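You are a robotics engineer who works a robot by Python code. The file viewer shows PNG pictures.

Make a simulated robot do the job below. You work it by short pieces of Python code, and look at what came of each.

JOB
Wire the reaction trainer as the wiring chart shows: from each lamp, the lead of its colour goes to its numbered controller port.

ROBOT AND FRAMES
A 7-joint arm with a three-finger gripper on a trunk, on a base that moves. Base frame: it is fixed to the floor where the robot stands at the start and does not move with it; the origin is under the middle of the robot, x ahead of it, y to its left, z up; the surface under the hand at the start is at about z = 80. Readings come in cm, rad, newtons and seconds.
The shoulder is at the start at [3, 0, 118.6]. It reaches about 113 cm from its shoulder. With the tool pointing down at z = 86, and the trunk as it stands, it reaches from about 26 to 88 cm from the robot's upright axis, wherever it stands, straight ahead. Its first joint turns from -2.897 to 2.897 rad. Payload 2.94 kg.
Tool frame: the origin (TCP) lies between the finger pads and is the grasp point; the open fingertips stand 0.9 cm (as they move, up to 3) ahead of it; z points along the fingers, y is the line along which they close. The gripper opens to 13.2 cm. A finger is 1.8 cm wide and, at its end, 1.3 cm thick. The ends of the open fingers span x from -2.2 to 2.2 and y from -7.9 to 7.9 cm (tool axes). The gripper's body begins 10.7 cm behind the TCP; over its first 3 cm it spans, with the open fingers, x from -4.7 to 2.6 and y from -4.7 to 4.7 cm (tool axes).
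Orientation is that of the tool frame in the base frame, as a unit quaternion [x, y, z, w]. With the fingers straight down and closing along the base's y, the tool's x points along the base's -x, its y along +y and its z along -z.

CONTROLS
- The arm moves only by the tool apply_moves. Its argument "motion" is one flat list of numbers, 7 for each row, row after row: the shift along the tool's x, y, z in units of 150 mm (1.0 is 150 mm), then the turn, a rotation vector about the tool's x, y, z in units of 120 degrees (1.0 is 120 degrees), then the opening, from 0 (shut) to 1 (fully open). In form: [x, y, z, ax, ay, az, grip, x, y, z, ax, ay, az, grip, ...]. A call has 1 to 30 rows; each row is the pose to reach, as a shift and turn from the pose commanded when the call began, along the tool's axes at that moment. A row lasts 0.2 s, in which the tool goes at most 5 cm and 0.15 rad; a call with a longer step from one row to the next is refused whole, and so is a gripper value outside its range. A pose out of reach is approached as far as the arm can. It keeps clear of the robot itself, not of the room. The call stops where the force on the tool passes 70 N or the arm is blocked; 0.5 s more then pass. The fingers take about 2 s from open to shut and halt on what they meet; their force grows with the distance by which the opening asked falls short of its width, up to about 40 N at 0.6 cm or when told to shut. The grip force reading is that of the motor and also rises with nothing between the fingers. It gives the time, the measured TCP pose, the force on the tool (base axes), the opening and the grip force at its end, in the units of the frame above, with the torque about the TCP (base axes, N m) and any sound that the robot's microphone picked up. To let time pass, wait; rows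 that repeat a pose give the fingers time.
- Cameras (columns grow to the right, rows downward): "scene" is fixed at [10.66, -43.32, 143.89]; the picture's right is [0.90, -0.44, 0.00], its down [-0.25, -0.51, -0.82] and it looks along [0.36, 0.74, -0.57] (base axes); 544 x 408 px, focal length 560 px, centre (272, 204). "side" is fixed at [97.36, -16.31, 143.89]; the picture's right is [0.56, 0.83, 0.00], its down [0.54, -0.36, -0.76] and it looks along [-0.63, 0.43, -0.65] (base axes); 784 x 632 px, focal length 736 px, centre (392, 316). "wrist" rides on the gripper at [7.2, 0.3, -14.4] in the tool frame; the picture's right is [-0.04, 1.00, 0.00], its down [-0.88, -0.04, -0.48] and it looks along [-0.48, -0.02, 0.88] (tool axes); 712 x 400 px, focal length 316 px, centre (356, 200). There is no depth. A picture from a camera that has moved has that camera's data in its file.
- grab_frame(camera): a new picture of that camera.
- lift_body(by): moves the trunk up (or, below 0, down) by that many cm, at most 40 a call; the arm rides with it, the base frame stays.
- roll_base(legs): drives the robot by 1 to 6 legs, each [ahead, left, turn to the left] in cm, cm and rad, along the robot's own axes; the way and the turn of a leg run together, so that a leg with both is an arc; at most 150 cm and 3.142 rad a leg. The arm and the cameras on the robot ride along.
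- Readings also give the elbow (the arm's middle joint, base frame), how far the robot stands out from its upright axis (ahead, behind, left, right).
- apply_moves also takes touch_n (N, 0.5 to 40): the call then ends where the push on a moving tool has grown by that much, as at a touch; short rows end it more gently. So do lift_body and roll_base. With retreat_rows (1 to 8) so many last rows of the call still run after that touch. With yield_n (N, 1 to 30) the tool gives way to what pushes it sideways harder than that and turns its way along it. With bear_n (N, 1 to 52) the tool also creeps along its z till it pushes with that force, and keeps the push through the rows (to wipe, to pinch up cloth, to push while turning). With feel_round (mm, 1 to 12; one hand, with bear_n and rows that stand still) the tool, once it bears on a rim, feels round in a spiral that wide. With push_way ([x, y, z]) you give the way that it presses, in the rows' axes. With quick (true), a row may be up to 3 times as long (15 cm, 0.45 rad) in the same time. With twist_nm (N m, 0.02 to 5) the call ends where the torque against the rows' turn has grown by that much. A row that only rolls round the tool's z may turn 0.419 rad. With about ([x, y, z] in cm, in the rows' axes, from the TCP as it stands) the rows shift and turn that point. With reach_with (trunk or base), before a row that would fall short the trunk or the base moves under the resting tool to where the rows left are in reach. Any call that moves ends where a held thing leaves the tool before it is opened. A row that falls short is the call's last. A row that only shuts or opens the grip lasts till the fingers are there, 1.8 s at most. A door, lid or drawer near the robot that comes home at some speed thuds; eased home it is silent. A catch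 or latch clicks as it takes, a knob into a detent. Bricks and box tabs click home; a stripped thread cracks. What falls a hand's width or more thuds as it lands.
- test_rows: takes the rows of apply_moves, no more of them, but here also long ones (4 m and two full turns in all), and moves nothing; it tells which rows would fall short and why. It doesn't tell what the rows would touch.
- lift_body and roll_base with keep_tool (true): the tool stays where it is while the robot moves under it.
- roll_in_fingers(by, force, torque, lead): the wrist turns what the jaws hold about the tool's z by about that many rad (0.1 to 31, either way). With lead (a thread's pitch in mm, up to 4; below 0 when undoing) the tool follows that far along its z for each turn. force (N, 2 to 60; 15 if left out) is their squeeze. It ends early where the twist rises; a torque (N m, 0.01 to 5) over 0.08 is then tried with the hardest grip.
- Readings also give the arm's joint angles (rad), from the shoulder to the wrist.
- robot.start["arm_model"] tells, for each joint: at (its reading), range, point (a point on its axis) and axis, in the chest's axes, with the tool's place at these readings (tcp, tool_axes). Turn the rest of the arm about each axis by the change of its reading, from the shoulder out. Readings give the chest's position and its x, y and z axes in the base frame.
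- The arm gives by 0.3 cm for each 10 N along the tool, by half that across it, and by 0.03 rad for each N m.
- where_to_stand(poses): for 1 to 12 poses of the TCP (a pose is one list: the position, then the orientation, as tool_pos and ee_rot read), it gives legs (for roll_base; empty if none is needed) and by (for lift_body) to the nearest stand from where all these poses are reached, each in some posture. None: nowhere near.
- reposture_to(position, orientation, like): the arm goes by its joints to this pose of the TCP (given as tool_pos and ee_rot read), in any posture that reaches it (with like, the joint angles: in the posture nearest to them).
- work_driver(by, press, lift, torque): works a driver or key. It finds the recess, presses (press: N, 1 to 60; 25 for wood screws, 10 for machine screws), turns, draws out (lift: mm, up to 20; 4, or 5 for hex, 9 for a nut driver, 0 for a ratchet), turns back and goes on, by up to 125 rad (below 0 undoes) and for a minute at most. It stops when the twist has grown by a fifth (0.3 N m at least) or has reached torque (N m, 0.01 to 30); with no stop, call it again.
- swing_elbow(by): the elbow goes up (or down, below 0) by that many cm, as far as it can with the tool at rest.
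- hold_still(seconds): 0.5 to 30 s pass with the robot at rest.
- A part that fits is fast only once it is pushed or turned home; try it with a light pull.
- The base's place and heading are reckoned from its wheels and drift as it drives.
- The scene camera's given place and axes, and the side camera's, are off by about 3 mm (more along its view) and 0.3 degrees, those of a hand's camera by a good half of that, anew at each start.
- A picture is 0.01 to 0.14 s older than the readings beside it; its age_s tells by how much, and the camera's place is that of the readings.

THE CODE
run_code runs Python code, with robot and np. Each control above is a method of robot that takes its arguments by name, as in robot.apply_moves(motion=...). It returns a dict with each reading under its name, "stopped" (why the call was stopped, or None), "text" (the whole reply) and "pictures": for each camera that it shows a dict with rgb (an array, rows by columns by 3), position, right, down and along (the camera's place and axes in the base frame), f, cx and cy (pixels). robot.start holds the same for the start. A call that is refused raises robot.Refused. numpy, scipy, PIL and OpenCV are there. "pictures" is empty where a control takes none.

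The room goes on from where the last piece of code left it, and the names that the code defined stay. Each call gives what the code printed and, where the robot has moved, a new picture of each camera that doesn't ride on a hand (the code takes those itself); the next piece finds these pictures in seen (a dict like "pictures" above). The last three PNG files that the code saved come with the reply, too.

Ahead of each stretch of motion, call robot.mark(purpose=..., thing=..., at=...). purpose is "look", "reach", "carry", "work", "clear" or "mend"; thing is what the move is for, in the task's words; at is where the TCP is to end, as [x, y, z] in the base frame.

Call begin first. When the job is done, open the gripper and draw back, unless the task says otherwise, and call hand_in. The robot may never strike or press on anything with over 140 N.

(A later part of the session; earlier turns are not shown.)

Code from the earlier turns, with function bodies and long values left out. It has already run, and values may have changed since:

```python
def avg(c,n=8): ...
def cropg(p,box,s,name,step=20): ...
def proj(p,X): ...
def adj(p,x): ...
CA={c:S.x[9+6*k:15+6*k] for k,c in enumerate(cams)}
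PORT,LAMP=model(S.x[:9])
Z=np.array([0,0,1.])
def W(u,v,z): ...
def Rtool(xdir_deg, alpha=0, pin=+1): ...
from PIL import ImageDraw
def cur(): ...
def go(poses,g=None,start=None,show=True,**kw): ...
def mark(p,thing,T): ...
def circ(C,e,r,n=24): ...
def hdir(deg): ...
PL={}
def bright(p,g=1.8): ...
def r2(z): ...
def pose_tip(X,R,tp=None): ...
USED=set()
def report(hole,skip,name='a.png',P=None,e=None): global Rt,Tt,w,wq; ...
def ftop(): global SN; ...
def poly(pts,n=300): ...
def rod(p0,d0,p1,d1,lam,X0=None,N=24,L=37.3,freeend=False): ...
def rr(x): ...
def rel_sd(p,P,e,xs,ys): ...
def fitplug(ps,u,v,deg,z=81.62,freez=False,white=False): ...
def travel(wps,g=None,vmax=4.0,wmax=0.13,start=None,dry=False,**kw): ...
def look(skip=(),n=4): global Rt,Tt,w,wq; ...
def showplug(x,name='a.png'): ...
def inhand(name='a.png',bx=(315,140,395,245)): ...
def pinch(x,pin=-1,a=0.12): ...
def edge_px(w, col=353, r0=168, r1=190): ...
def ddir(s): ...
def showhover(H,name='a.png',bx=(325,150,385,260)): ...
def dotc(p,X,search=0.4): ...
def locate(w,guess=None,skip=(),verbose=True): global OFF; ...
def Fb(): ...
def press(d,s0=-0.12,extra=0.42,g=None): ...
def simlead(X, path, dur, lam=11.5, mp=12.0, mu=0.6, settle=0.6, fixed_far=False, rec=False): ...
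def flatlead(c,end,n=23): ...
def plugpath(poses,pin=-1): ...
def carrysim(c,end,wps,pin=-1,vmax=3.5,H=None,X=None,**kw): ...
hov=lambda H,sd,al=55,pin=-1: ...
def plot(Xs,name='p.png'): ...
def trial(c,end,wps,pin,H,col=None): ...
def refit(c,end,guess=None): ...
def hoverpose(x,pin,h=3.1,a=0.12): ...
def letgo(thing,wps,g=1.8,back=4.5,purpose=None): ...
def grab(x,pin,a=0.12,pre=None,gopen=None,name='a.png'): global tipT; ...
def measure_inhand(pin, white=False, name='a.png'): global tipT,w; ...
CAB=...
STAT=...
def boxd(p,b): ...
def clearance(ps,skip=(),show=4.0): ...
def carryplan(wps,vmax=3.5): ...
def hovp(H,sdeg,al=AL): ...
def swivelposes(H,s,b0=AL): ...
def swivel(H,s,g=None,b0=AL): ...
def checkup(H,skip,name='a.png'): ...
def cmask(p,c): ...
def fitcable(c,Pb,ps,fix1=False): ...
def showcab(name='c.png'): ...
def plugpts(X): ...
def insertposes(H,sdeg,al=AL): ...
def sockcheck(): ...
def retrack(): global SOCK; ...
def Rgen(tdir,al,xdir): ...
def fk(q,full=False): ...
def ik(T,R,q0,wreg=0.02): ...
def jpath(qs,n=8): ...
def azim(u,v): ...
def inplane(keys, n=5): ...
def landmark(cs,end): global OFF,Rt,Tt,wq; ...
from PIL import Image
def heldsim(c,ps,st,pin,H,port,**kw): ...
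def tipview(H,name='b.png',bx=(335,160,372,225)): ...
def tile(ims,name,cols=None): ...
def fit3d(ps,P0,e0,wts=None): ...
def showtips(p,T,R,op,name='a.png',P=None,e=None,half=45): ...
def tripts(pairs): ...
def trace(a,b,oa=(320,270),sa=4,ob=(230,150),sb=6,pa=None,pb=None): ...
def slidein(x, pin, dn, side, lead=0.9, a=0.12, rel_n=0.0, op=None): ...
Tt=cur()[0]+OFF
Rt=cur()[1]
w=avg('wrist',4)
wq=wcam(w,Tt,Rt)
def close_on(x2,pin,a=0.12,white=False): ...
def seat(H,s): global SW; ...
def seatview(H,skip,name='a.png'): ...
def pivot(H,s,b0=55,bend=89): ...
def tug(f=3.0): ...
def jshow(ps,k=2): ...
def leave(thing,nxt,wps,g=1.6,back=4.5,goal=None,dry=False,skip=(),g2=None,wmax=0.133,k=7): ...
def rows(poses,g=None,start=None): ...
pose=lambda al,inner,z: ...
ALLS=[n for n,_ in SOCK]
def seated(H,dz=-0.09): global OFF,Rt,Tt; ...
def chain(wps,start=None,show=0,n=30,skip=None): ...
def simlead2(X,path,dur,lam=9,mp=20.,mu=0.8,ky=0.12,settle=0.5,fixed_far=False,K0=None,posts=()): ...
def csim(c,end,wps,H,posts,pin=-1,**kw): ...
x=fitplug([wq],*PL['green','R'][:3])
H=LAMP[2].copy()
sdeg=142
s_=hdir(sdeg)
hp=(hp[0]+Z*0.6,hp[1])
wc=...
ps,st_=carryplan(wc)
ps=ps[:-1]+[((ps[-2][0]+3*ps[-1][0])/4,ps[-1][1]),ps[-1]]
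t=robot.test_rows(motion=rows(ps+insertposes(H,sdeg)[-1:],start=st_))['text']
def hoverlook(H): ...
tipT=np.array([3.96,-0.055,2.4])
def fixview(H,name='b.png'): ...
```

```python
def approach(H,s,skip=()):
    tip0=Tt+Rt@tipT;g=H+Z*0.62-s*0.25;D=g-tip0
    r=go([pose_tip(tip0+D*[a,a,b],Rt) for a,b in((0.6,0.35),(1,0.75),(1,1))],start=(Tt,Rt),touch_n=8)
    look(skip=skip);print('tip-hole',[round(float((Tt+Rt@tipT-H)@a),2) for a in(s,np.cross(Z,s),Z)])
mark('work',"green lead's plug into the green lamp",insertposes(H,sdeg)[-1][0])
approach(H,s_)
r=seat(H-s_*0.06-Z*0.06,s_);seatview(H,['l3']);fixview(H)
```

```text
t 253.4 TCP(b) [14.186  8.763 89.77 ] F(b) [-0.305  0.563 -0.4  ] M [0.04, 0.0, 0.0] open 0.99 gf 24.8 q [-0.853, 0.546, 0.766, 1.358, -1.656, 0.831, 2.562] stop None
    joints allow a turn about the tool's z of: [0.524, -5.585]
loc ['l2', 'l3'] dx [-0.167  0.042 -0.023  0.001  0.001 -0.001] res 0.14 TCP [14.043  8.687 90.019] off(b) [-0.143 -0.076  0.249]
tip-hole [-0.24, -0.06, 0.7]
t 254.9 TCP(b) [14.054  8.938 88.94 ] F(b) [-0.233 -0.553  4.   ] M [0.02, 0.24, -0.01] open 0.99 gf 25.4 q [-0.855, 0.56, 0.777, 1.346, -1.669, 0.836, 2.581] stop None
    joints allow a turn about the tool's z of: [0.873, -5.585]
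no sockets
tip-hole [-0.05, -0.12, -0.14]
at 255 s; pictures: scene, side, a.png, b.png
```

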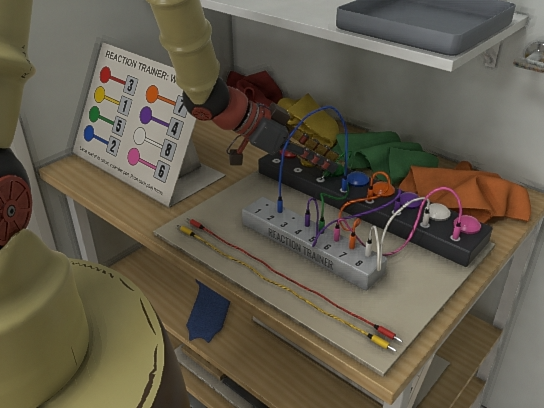

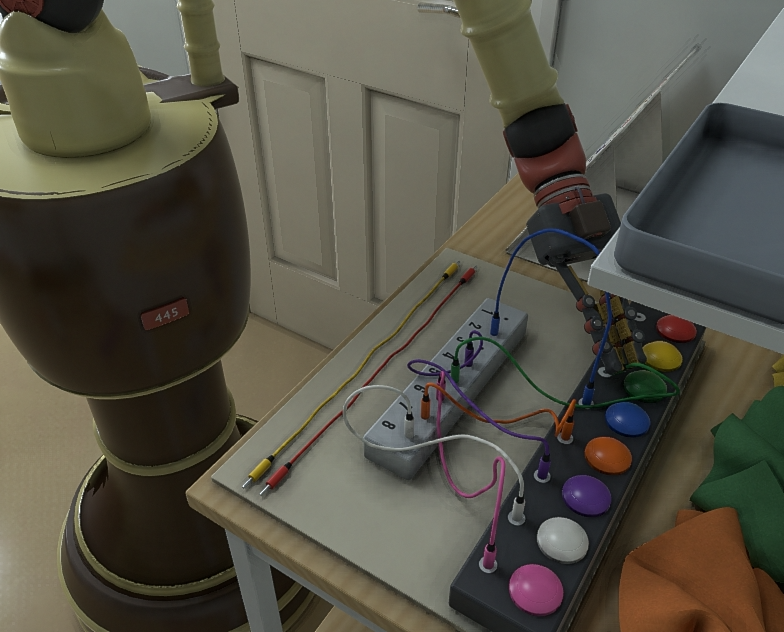

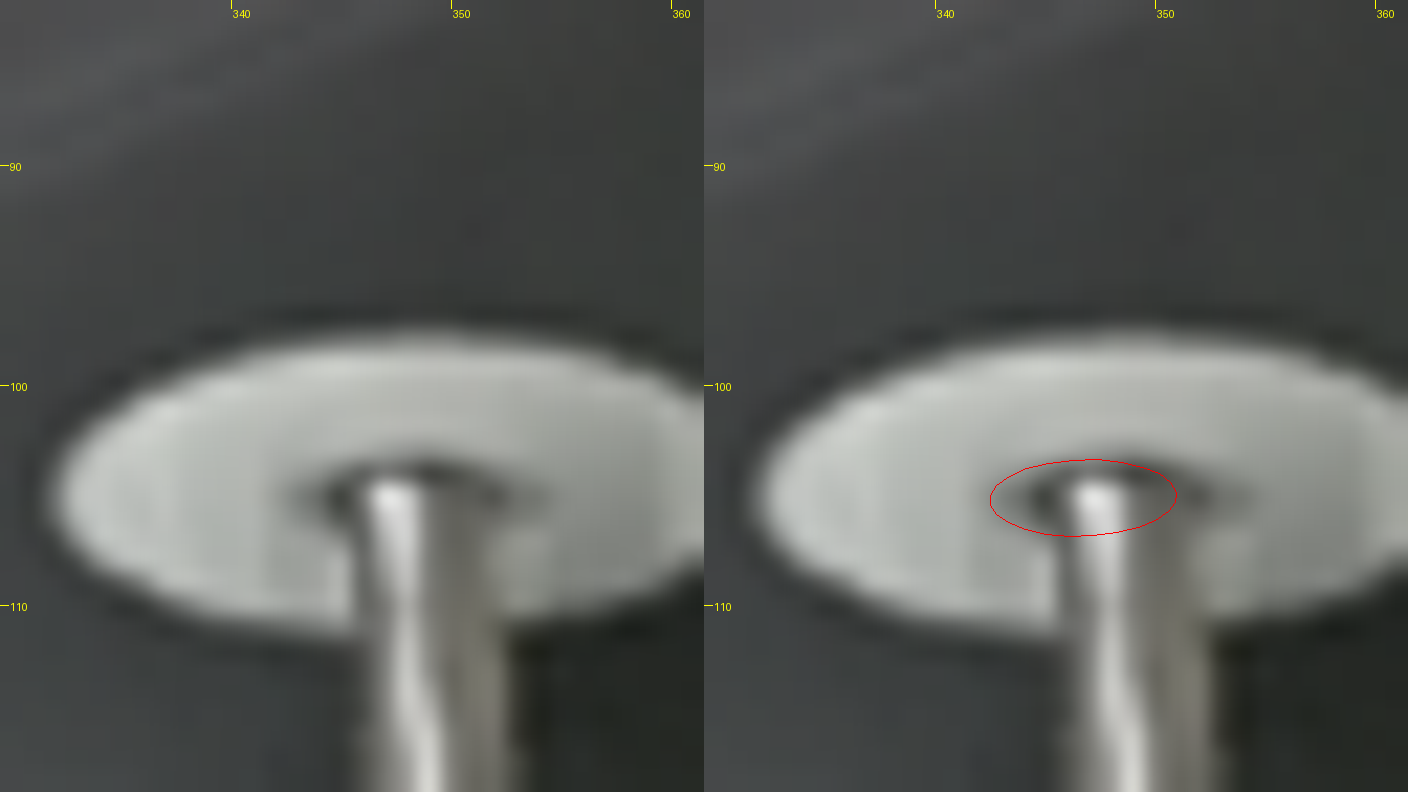

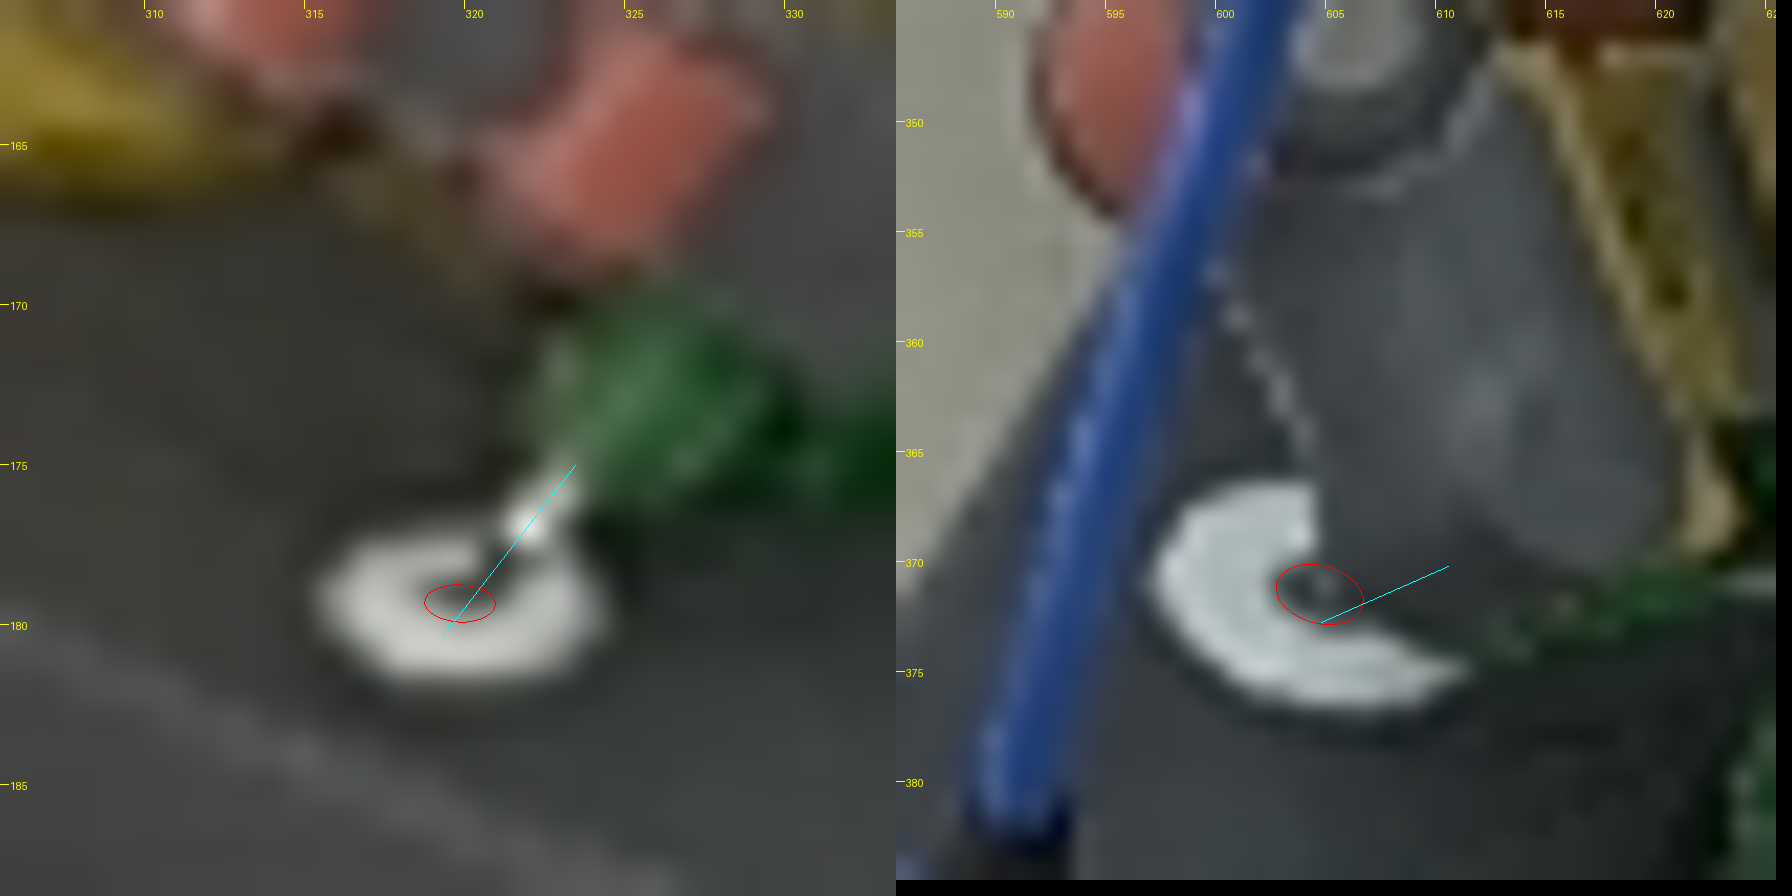

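```python
seated(H-s_*0.06,dz=-0.15);r=pivot(H-Z*0.02,s_);d=checkup(H,ALLS);fixview(H)
```

```text
off [-0.208 -0.173  0.235]
t 257.0 TCP(b) [12.355 10.057 89.21 ] F(b) [ 1.358 -0.898  3.8  ] M [0.01, -0.19, -0.03] open 0.97 gf 25.2 q [-0.887, 0.538, 0.789, 1.367, -1.649, 0.852, 2.595] stop None
    joints allow a turn about the tool's z of: [0.698, -5.76]
no sockets
pivot-hole s,y,z -0.01 0.13 2.96 home z 2.08
at 257 s; pictures: scene, side, a.png, b.png
```

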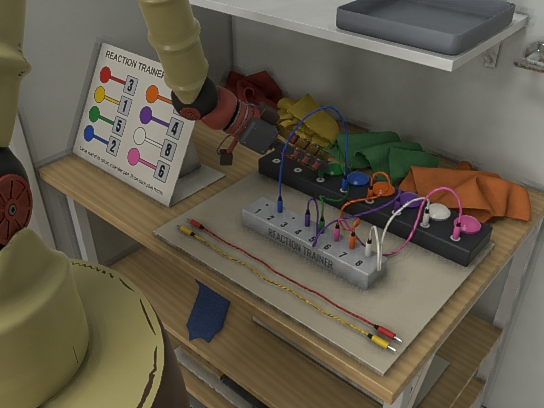

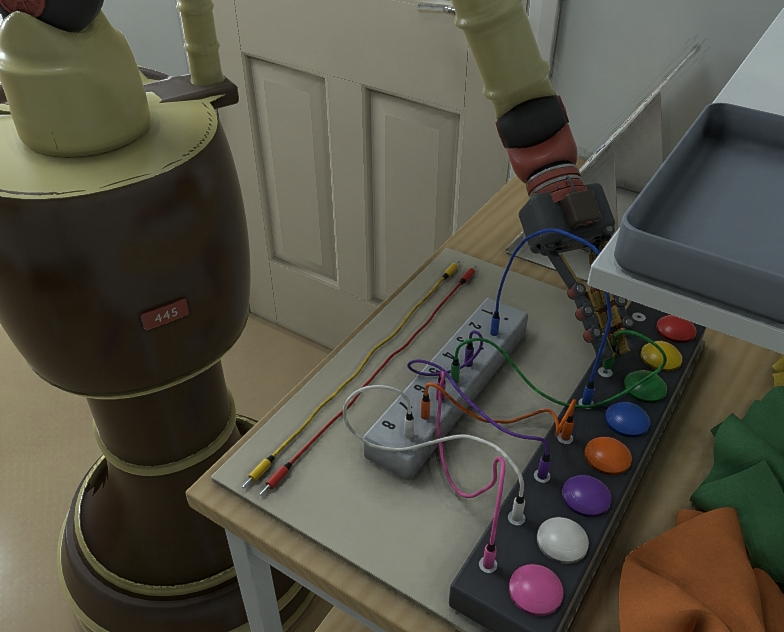

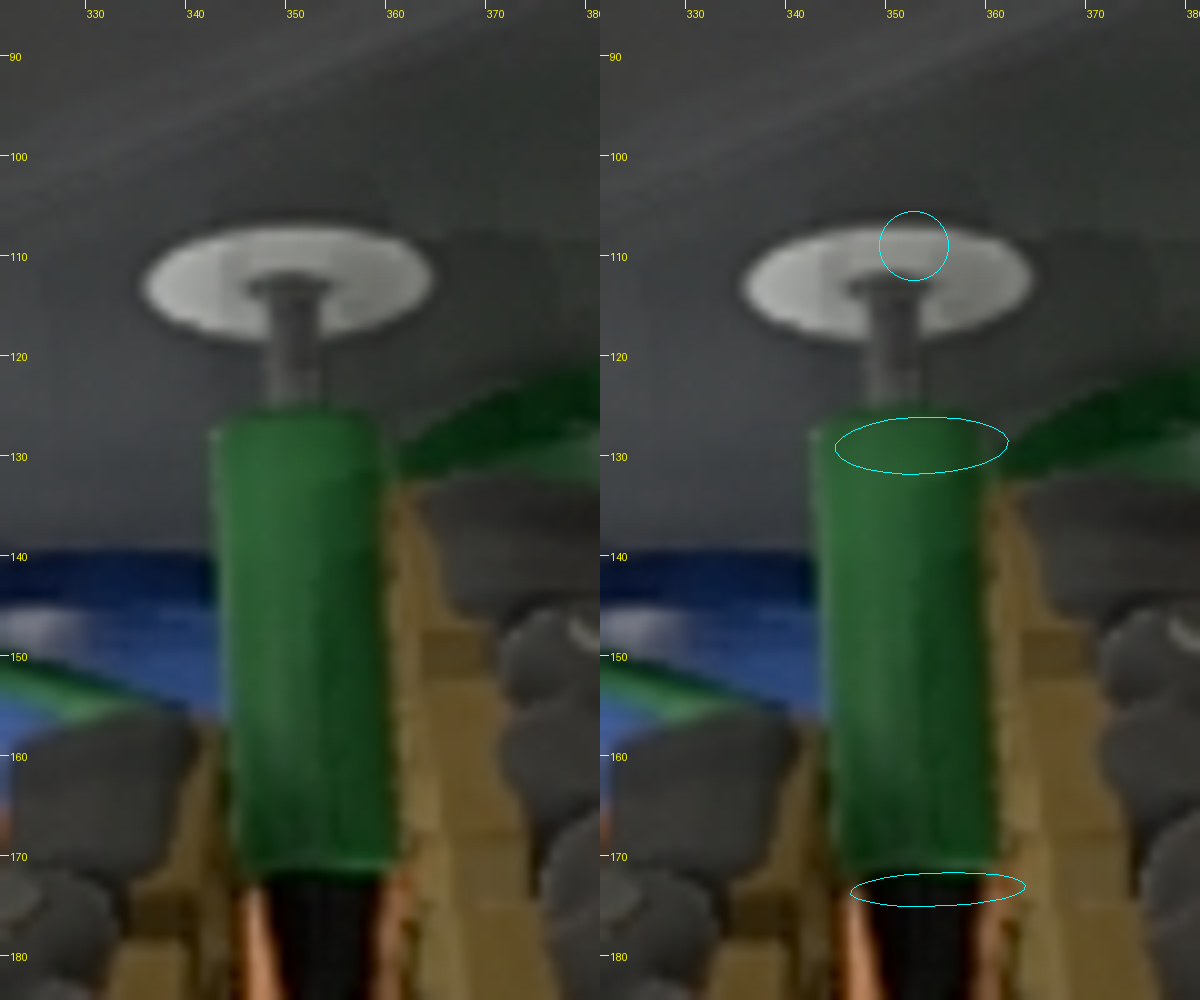

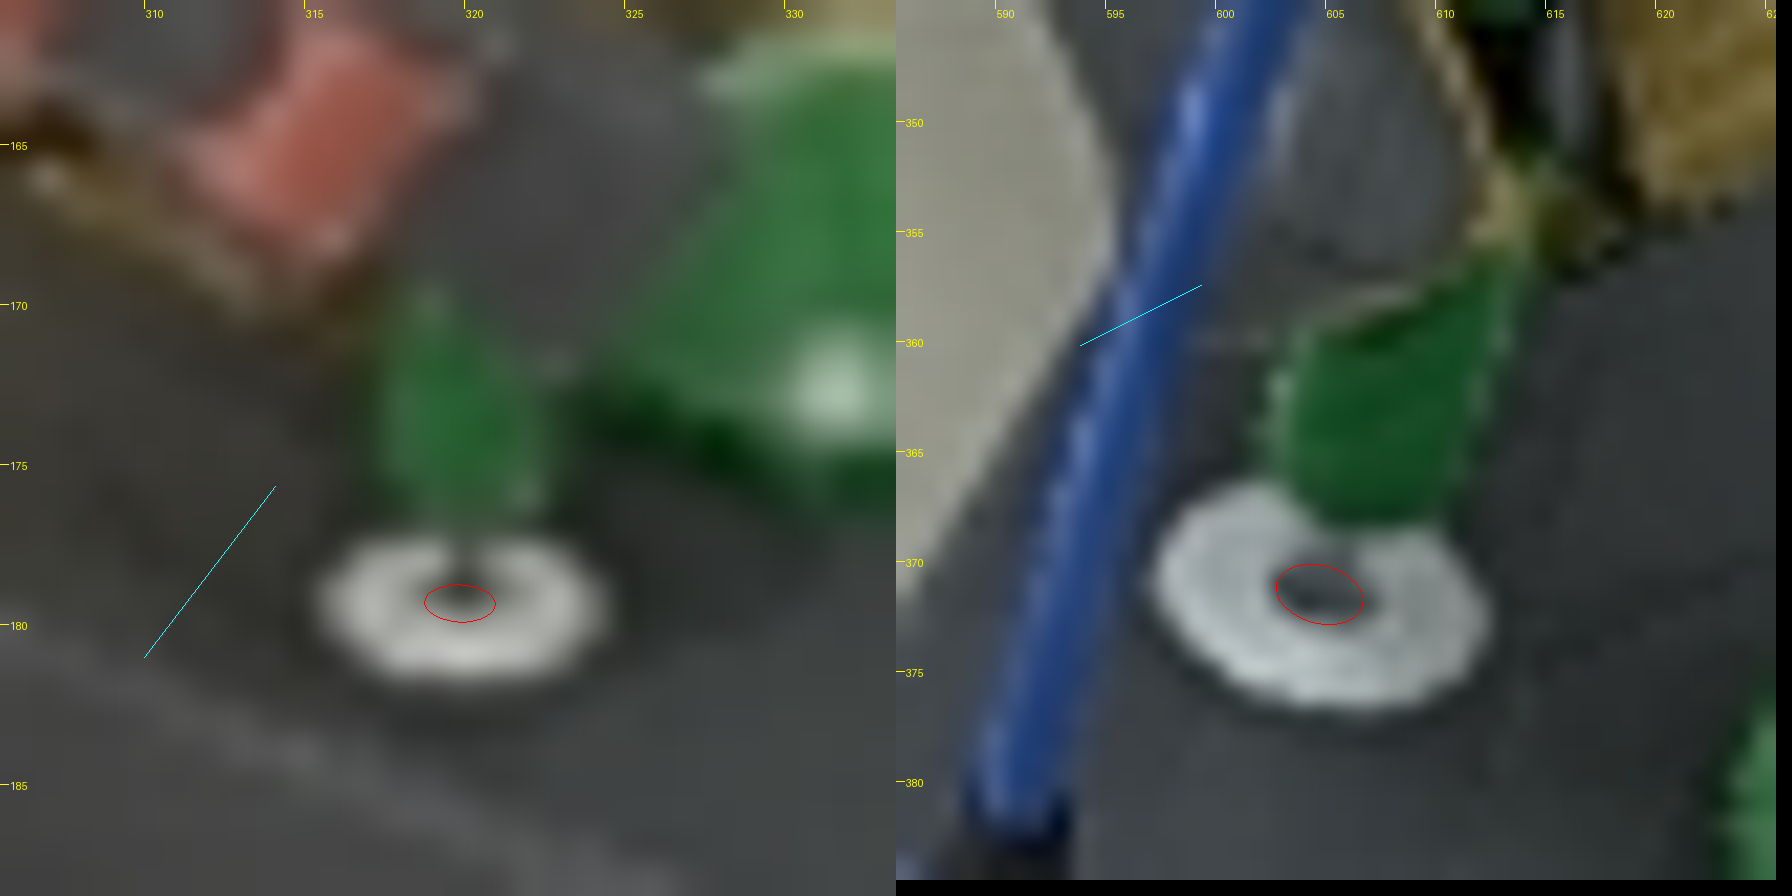

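```python
d=-s_*0.12+Z*2.96
ok=press(d,s0=-0.12,extra=0.42)
if ok: tug(3.5)
w=avg('wrist',4);cropg(bright(w,1.5),(250,80,420,200),10,'a.png',10)
```

```text
lat -0.017851347917957363 -0.0011511028792588211 dz 1.1236000000000006
t 258.9 TCP(b) [12.466 10.064 88.43 ] F(b) [-1.84  -2.046 12.4  ] M [-0.08, -0.09, -0.03] open 0.97 gf 25.0 q [-0.887, 0.56, 0.792, 1.347, -1.653, 0.855, 2.602] stop None
    mean force: [-1.84, -1.81, 12.5]
    joints allow a turn about the tool's z of: [0.698, -5.76]
    heard: snap
t 260.2 TCP(b) [12.492 10.021 88.45 ] F(b) [ 0.763  2.066 -3.3  ] M [0.1, 0.02, 0.06] open 0.97 gf 25.2 q [-0.883, 0.546, 0.796, 1.358, -1.655, 0.843, 2.602] stop None
    mean force: [-0.23, 1.29, -2.79]
    joints allow a turn about the tool's z of: [0.698, -5.76]
pull -2.79
at 260 s; pictures: scene, side, a.png
```

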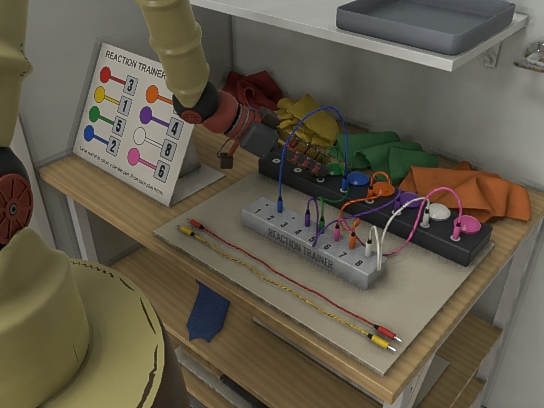

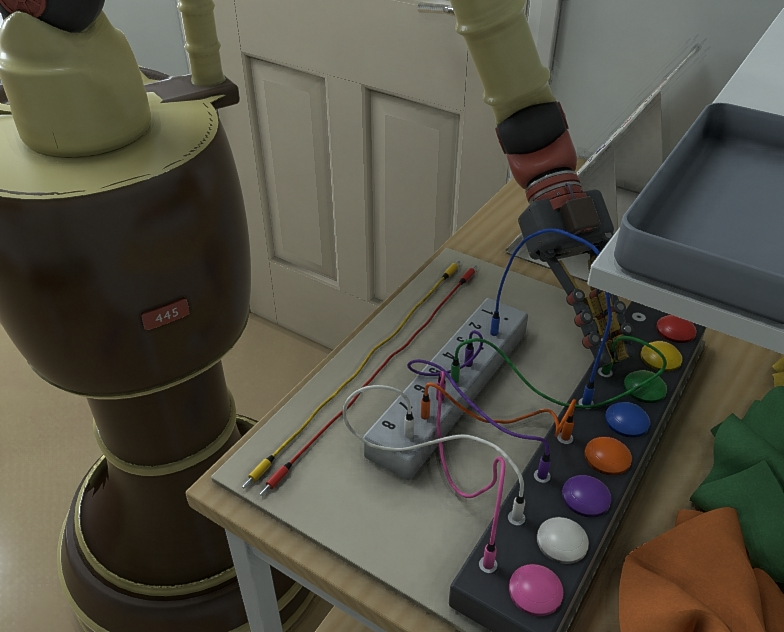

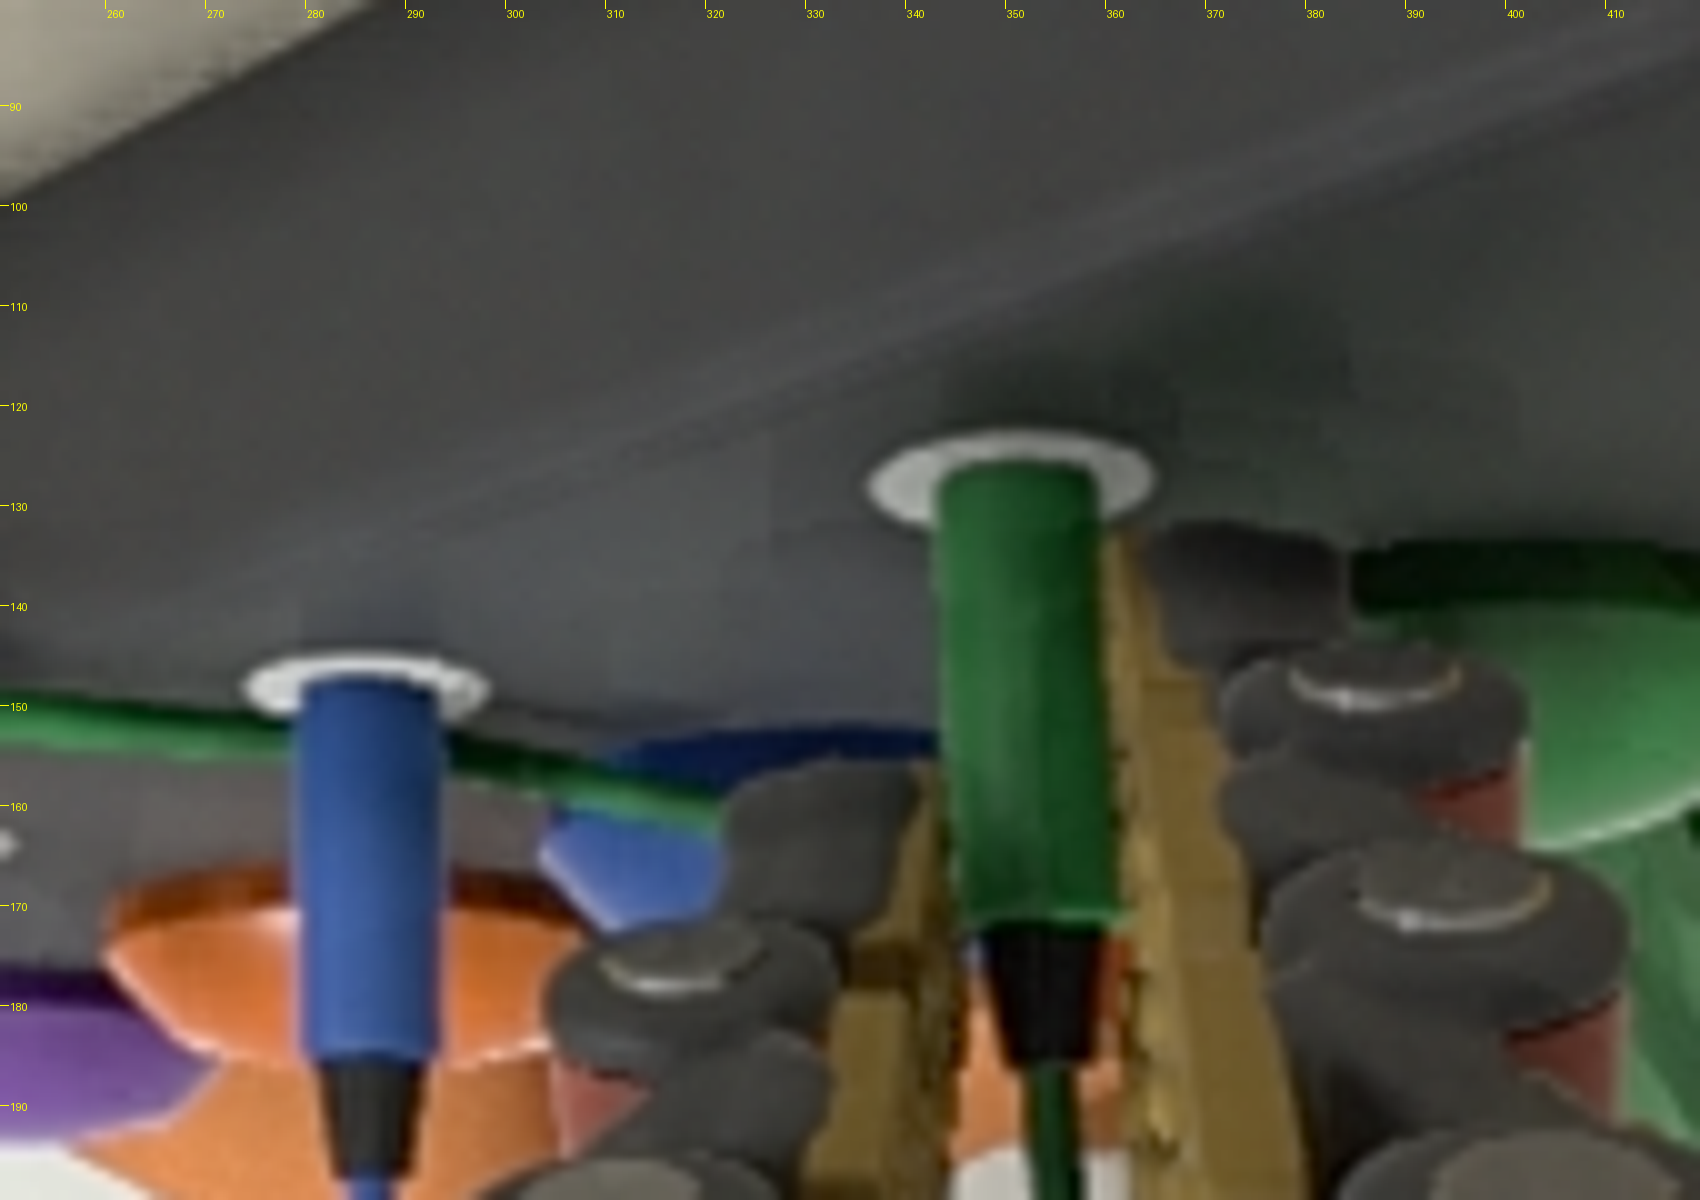

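```python
USED.add('l3');STAT['l3']=plugpts(LAMP[2]);w=avg('wrist',8);cropg(bright(w,1.6),(120,120,310,250),10,'a.png',10)
ftop();retrack()
CAB['green']=poly(np.array([[0,-1.6,88],[1,-1.5,92],[4,-1,92],[8,0,87],[13,2,85.2],[17.5,5,87],[19,7,90],[16,8.3,92.5],[13.55,8.9,88]]),30)
rest,R=cur();xl=PL['yellow','L'];xr=PL['yellow','R']
for sd in(145,150,155,160): tipT=np.array([3.92,-.05,2.4]);print('yl',sd,end=' ');clearance(insertposes(LAMP[1],sd),show=6)
for sd in(170,175,180,185): print('rl',sd,end=' ');clearance(insertposes(LAMP[0],sd),show=6)
tipT=np.array([-3.92,-.05,2.4])
for sd in(120,130,140,150,165): print('p1',sd,end=' ');clearance(insertposes(PORT[0],sd),show=5)
for sd in(165,170,175): print('p3',sd,end=' ');clearance(insertposes(PORT[2],sd),show=2,skip=('purple',))
tipT=np.array([3.92,-.05,2.4])
for nm,Hh,sd,seed in(('yl',LAMP[1],152,[-.9,.4,.8,1.4,-1.9,.8,2.7]),('rl',LAMP[0],180,[-.8,.5,.6,1.6,.3,-.6,0]),('rl',LAMP[0],180,[-.8,.3,1,1.4,-2.4,.6,2.9]),('rl',LAMP[0],172,[-.8,.3,1,1.4,-2.4,.6,2.9])):
    for T,R_ in insertposes(Hh,sd)[::5]: o=ik(T,R_,np.array(seed,float));print(nm,sd,o[0].round(2),round(o[1],2))
```

```text
p 1 shift [-0.11 -0.02] turn deg -0.39 res 0.0
l 1 shift [-0.03  0.01] turn deg -0.07 res 0.0
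yl 145 {'green': (3.0, 'thumb', 1.0), 'chart': (0.5, 'wrist', 5.0), 'panel': (0.4, 'fing', 5.0), 'l3': (2.5, 'thumb', 1.0)}
yl 150 {'green': (3.0, 'thumb2', 0.0), 'chart': (2.1, 'wrist', 5.0), 'panel': (0.4, 'fing', 5.0), 'l3': (2.7, 'thumb', 1.0)}
yl 155 {'green': (3.1, 'thumb2', 0.0), 'chart': (3.2, 'body', 5.0), 'panel': (0.4, 'fing', 5.0), 'l3': (2.9, 'thumb', 1.0)}
yl 160 {'blue': (5.7, 'body', 5.0), 'green': (3.2, 'thumb2', 0.0), 'chart': (4.4, 'body', 5.0), 'panel': (0.4, 'fing', 5.0), 'l3': (3.1, 'thumb', 1.0)}
rl 170 {'chart': (1.6, 'body', 5.0), 'panel': (0.4, 'fing', 5.0)}
rl 175 {'chart': (2.8, 'body', 5.0), 'panel': (0.4, 'fing', 5.0)}
rl 180 {'chart': (4.1, 'body', 0.5), 'panel': (0.4, 'fing', 5.0)}
rl 185 {'chart': (4.9, 'body', 0.0), 'panel': (0.4, 'fing', 5.0)}
p1 120 {'blue': (-0.2, 'fing', 0.5), 'purple': (4.5, 'fing', 0.0), 'chart': (2.8, 'body', 5.0), 'panel': (0.4, 'fing', 5.0), 'p2': (-0.3, 'fing', 1.0)}
p1 130 {'blue': (0.2, 'fing', 0.0), 'purple': (4.6, 'fing', 0.0), 'panel': (0.4, 'fing', 5.0), 'p2': (-0.2, 'fing', 1.0)}
p1 140 {'blue': (-0.0, 'fing2', 0.5), 'purple': (4.9, 'fing', 0.0), 'panel': (0.4, 'fing', 5.0), 'p2': (0.1, 'fing', 0.5)}
p1 150 {'blue': (0.2, 'fing2', 0.0), 'panel': (0.4, 'fing', 5.0), 'p2': (0.4, 'fing', 0.0)}
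p1 165 {'blue': (0.5, 'fing2', 0.0), 'panel': (0.4, 'fing', 5.0), 'p2': (0.7, 'fing2', 1.0)}
p3 165 {'blue': (0.6, 'thumb2', 0.5), 'panel': (0.4, 'fing', 5.0), 'p2': (0.6, 'thumb2', 5.0), 'p4': (0.7, 'fing2', 1.0)}
p3 170 {'blue': (0.7, 'thumb2', 4.5), 'panel': (0.4, 'fing', 5.0), 'p2': (0.6, 'thumb2', 2.0), 'p4': (0.6, 'fing2', 1.0)}
p3 175 {'blue': (0.7, 'thumb2', 3.0), 'panel': (0.4, 'fing', 5.0), 'p2': (0.6, 'thumb2', 1.5), 'p4': (0.6, 'fing2', 1.0)}
yl 152 [-0.91  0.53  0.77  1.37 -1.78  0.78  2.58] 0.0
yl 152 [-0.94  0.54  0.8   1.38 -1.78  0.8   2.63] 0.0
rl 180 [-0.86  0.58  0.59  1.64  0.62 -0.67 -0.24] 0.0
rl 180 [-0.88  0.58  0.62  1.66  0.61 -0.72 -0.19] 0.0
rl 180 [-0.86  0.37  0.98  1.36 -2.43  0.59  2.8 ] 0.0
rl 180 [-0.88  0.36  1.02  1.37 -2.45  0.64  2.85] 0.0
rl 172 [-0.91  0.43  0.9   1.36 -2.18  0.64  2.7 ] 0.0
rl 172 [-0.93  0.42  0.94  1.37 -2.2   0.68  2.75] 0.0
at 260 s; pictures: a.png
```

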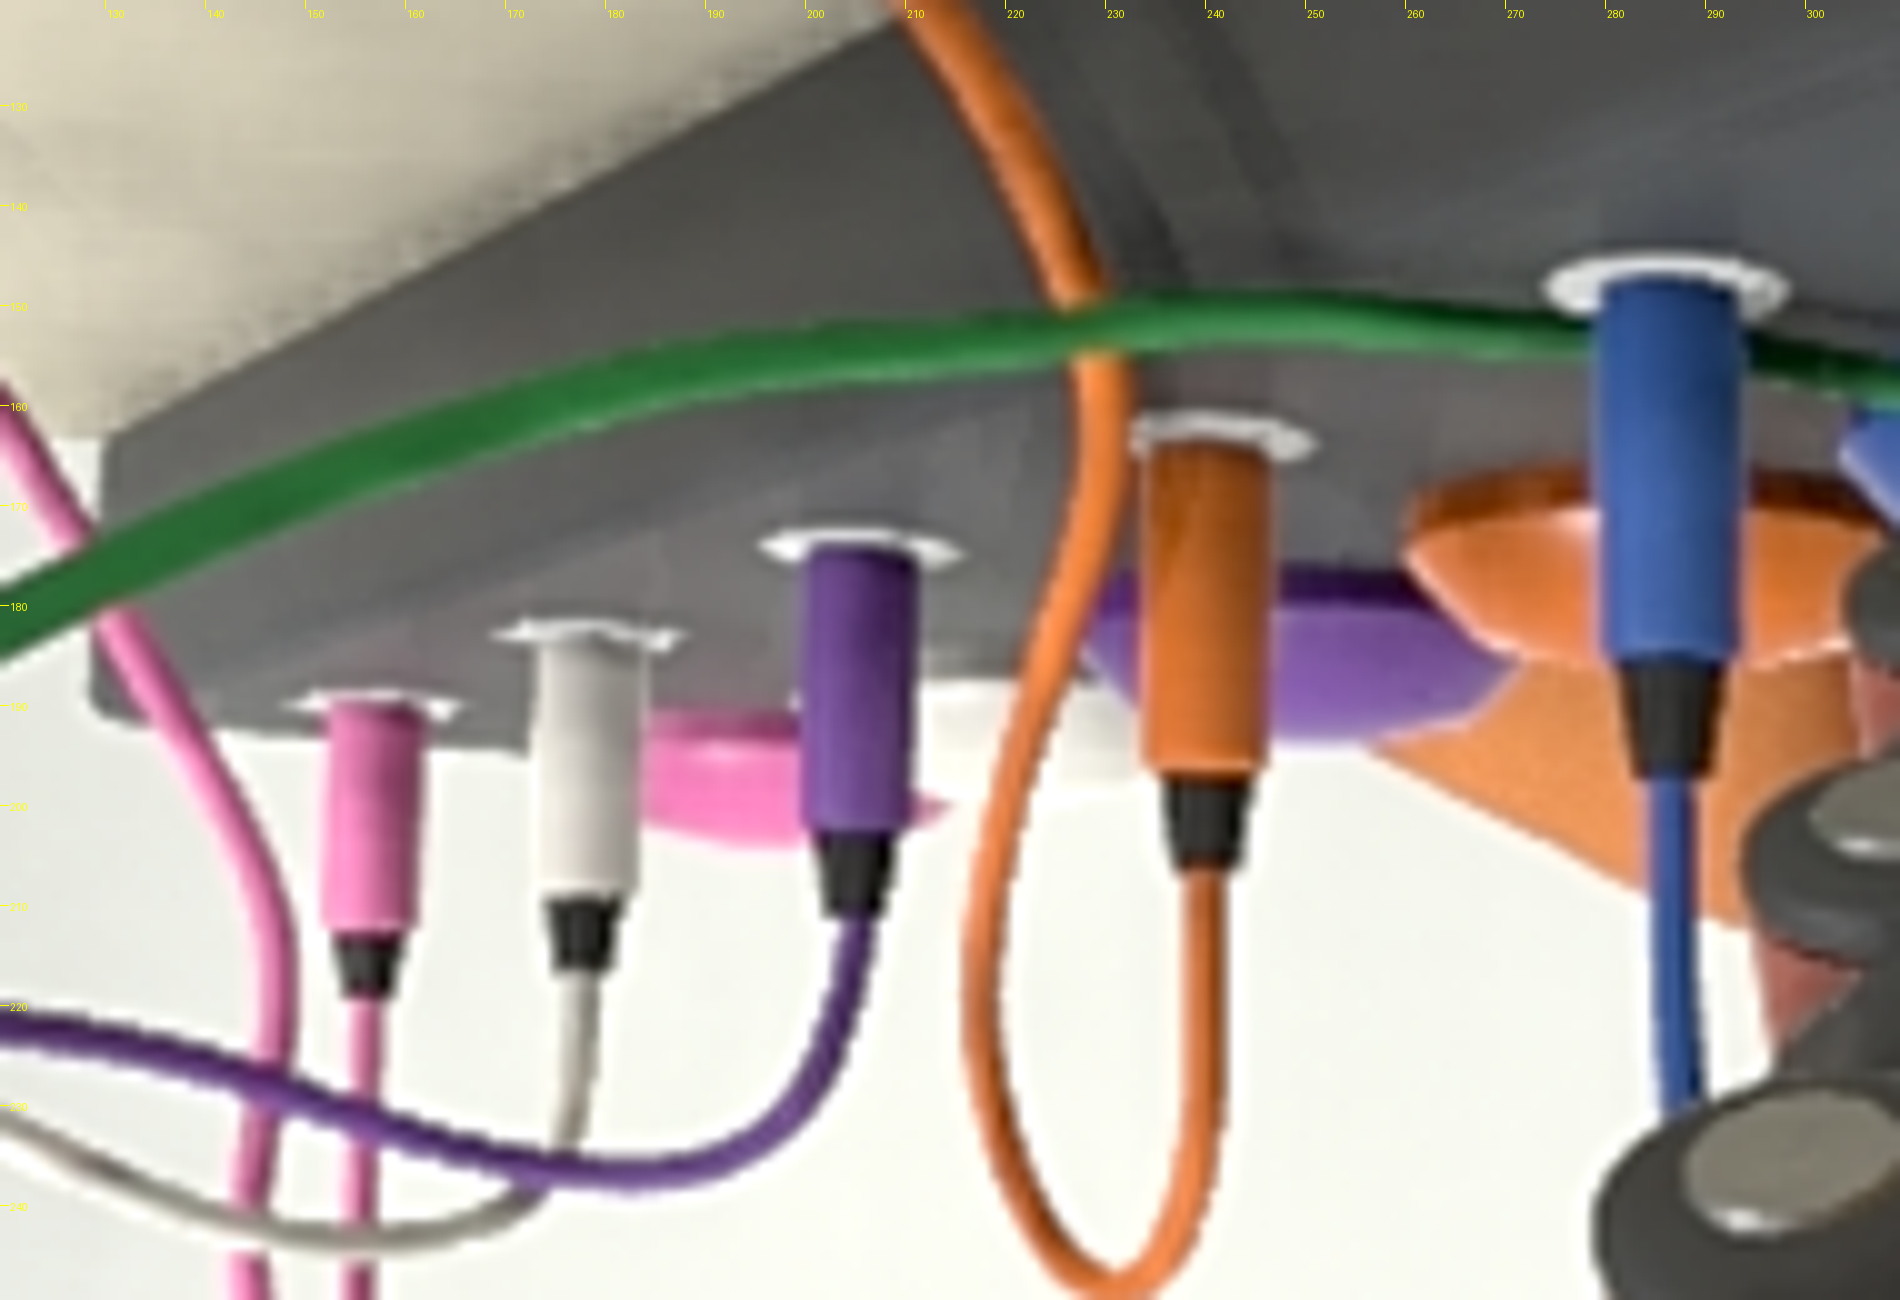

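```python
import inspect
from PIL import Image
for c in ['scene','side','wrist']:
    p=robot.grab_frame(camera=c)['pictures'][c]
    im=Image.fromarray(p['rgb']); im=im.resize((im.width*2,im.height*2),Image.LANCZOS); im.save(c+'_now.png')
```

```text
at 260 s; pictures: scene_now.png, side_now.png, wrist_now.png
```

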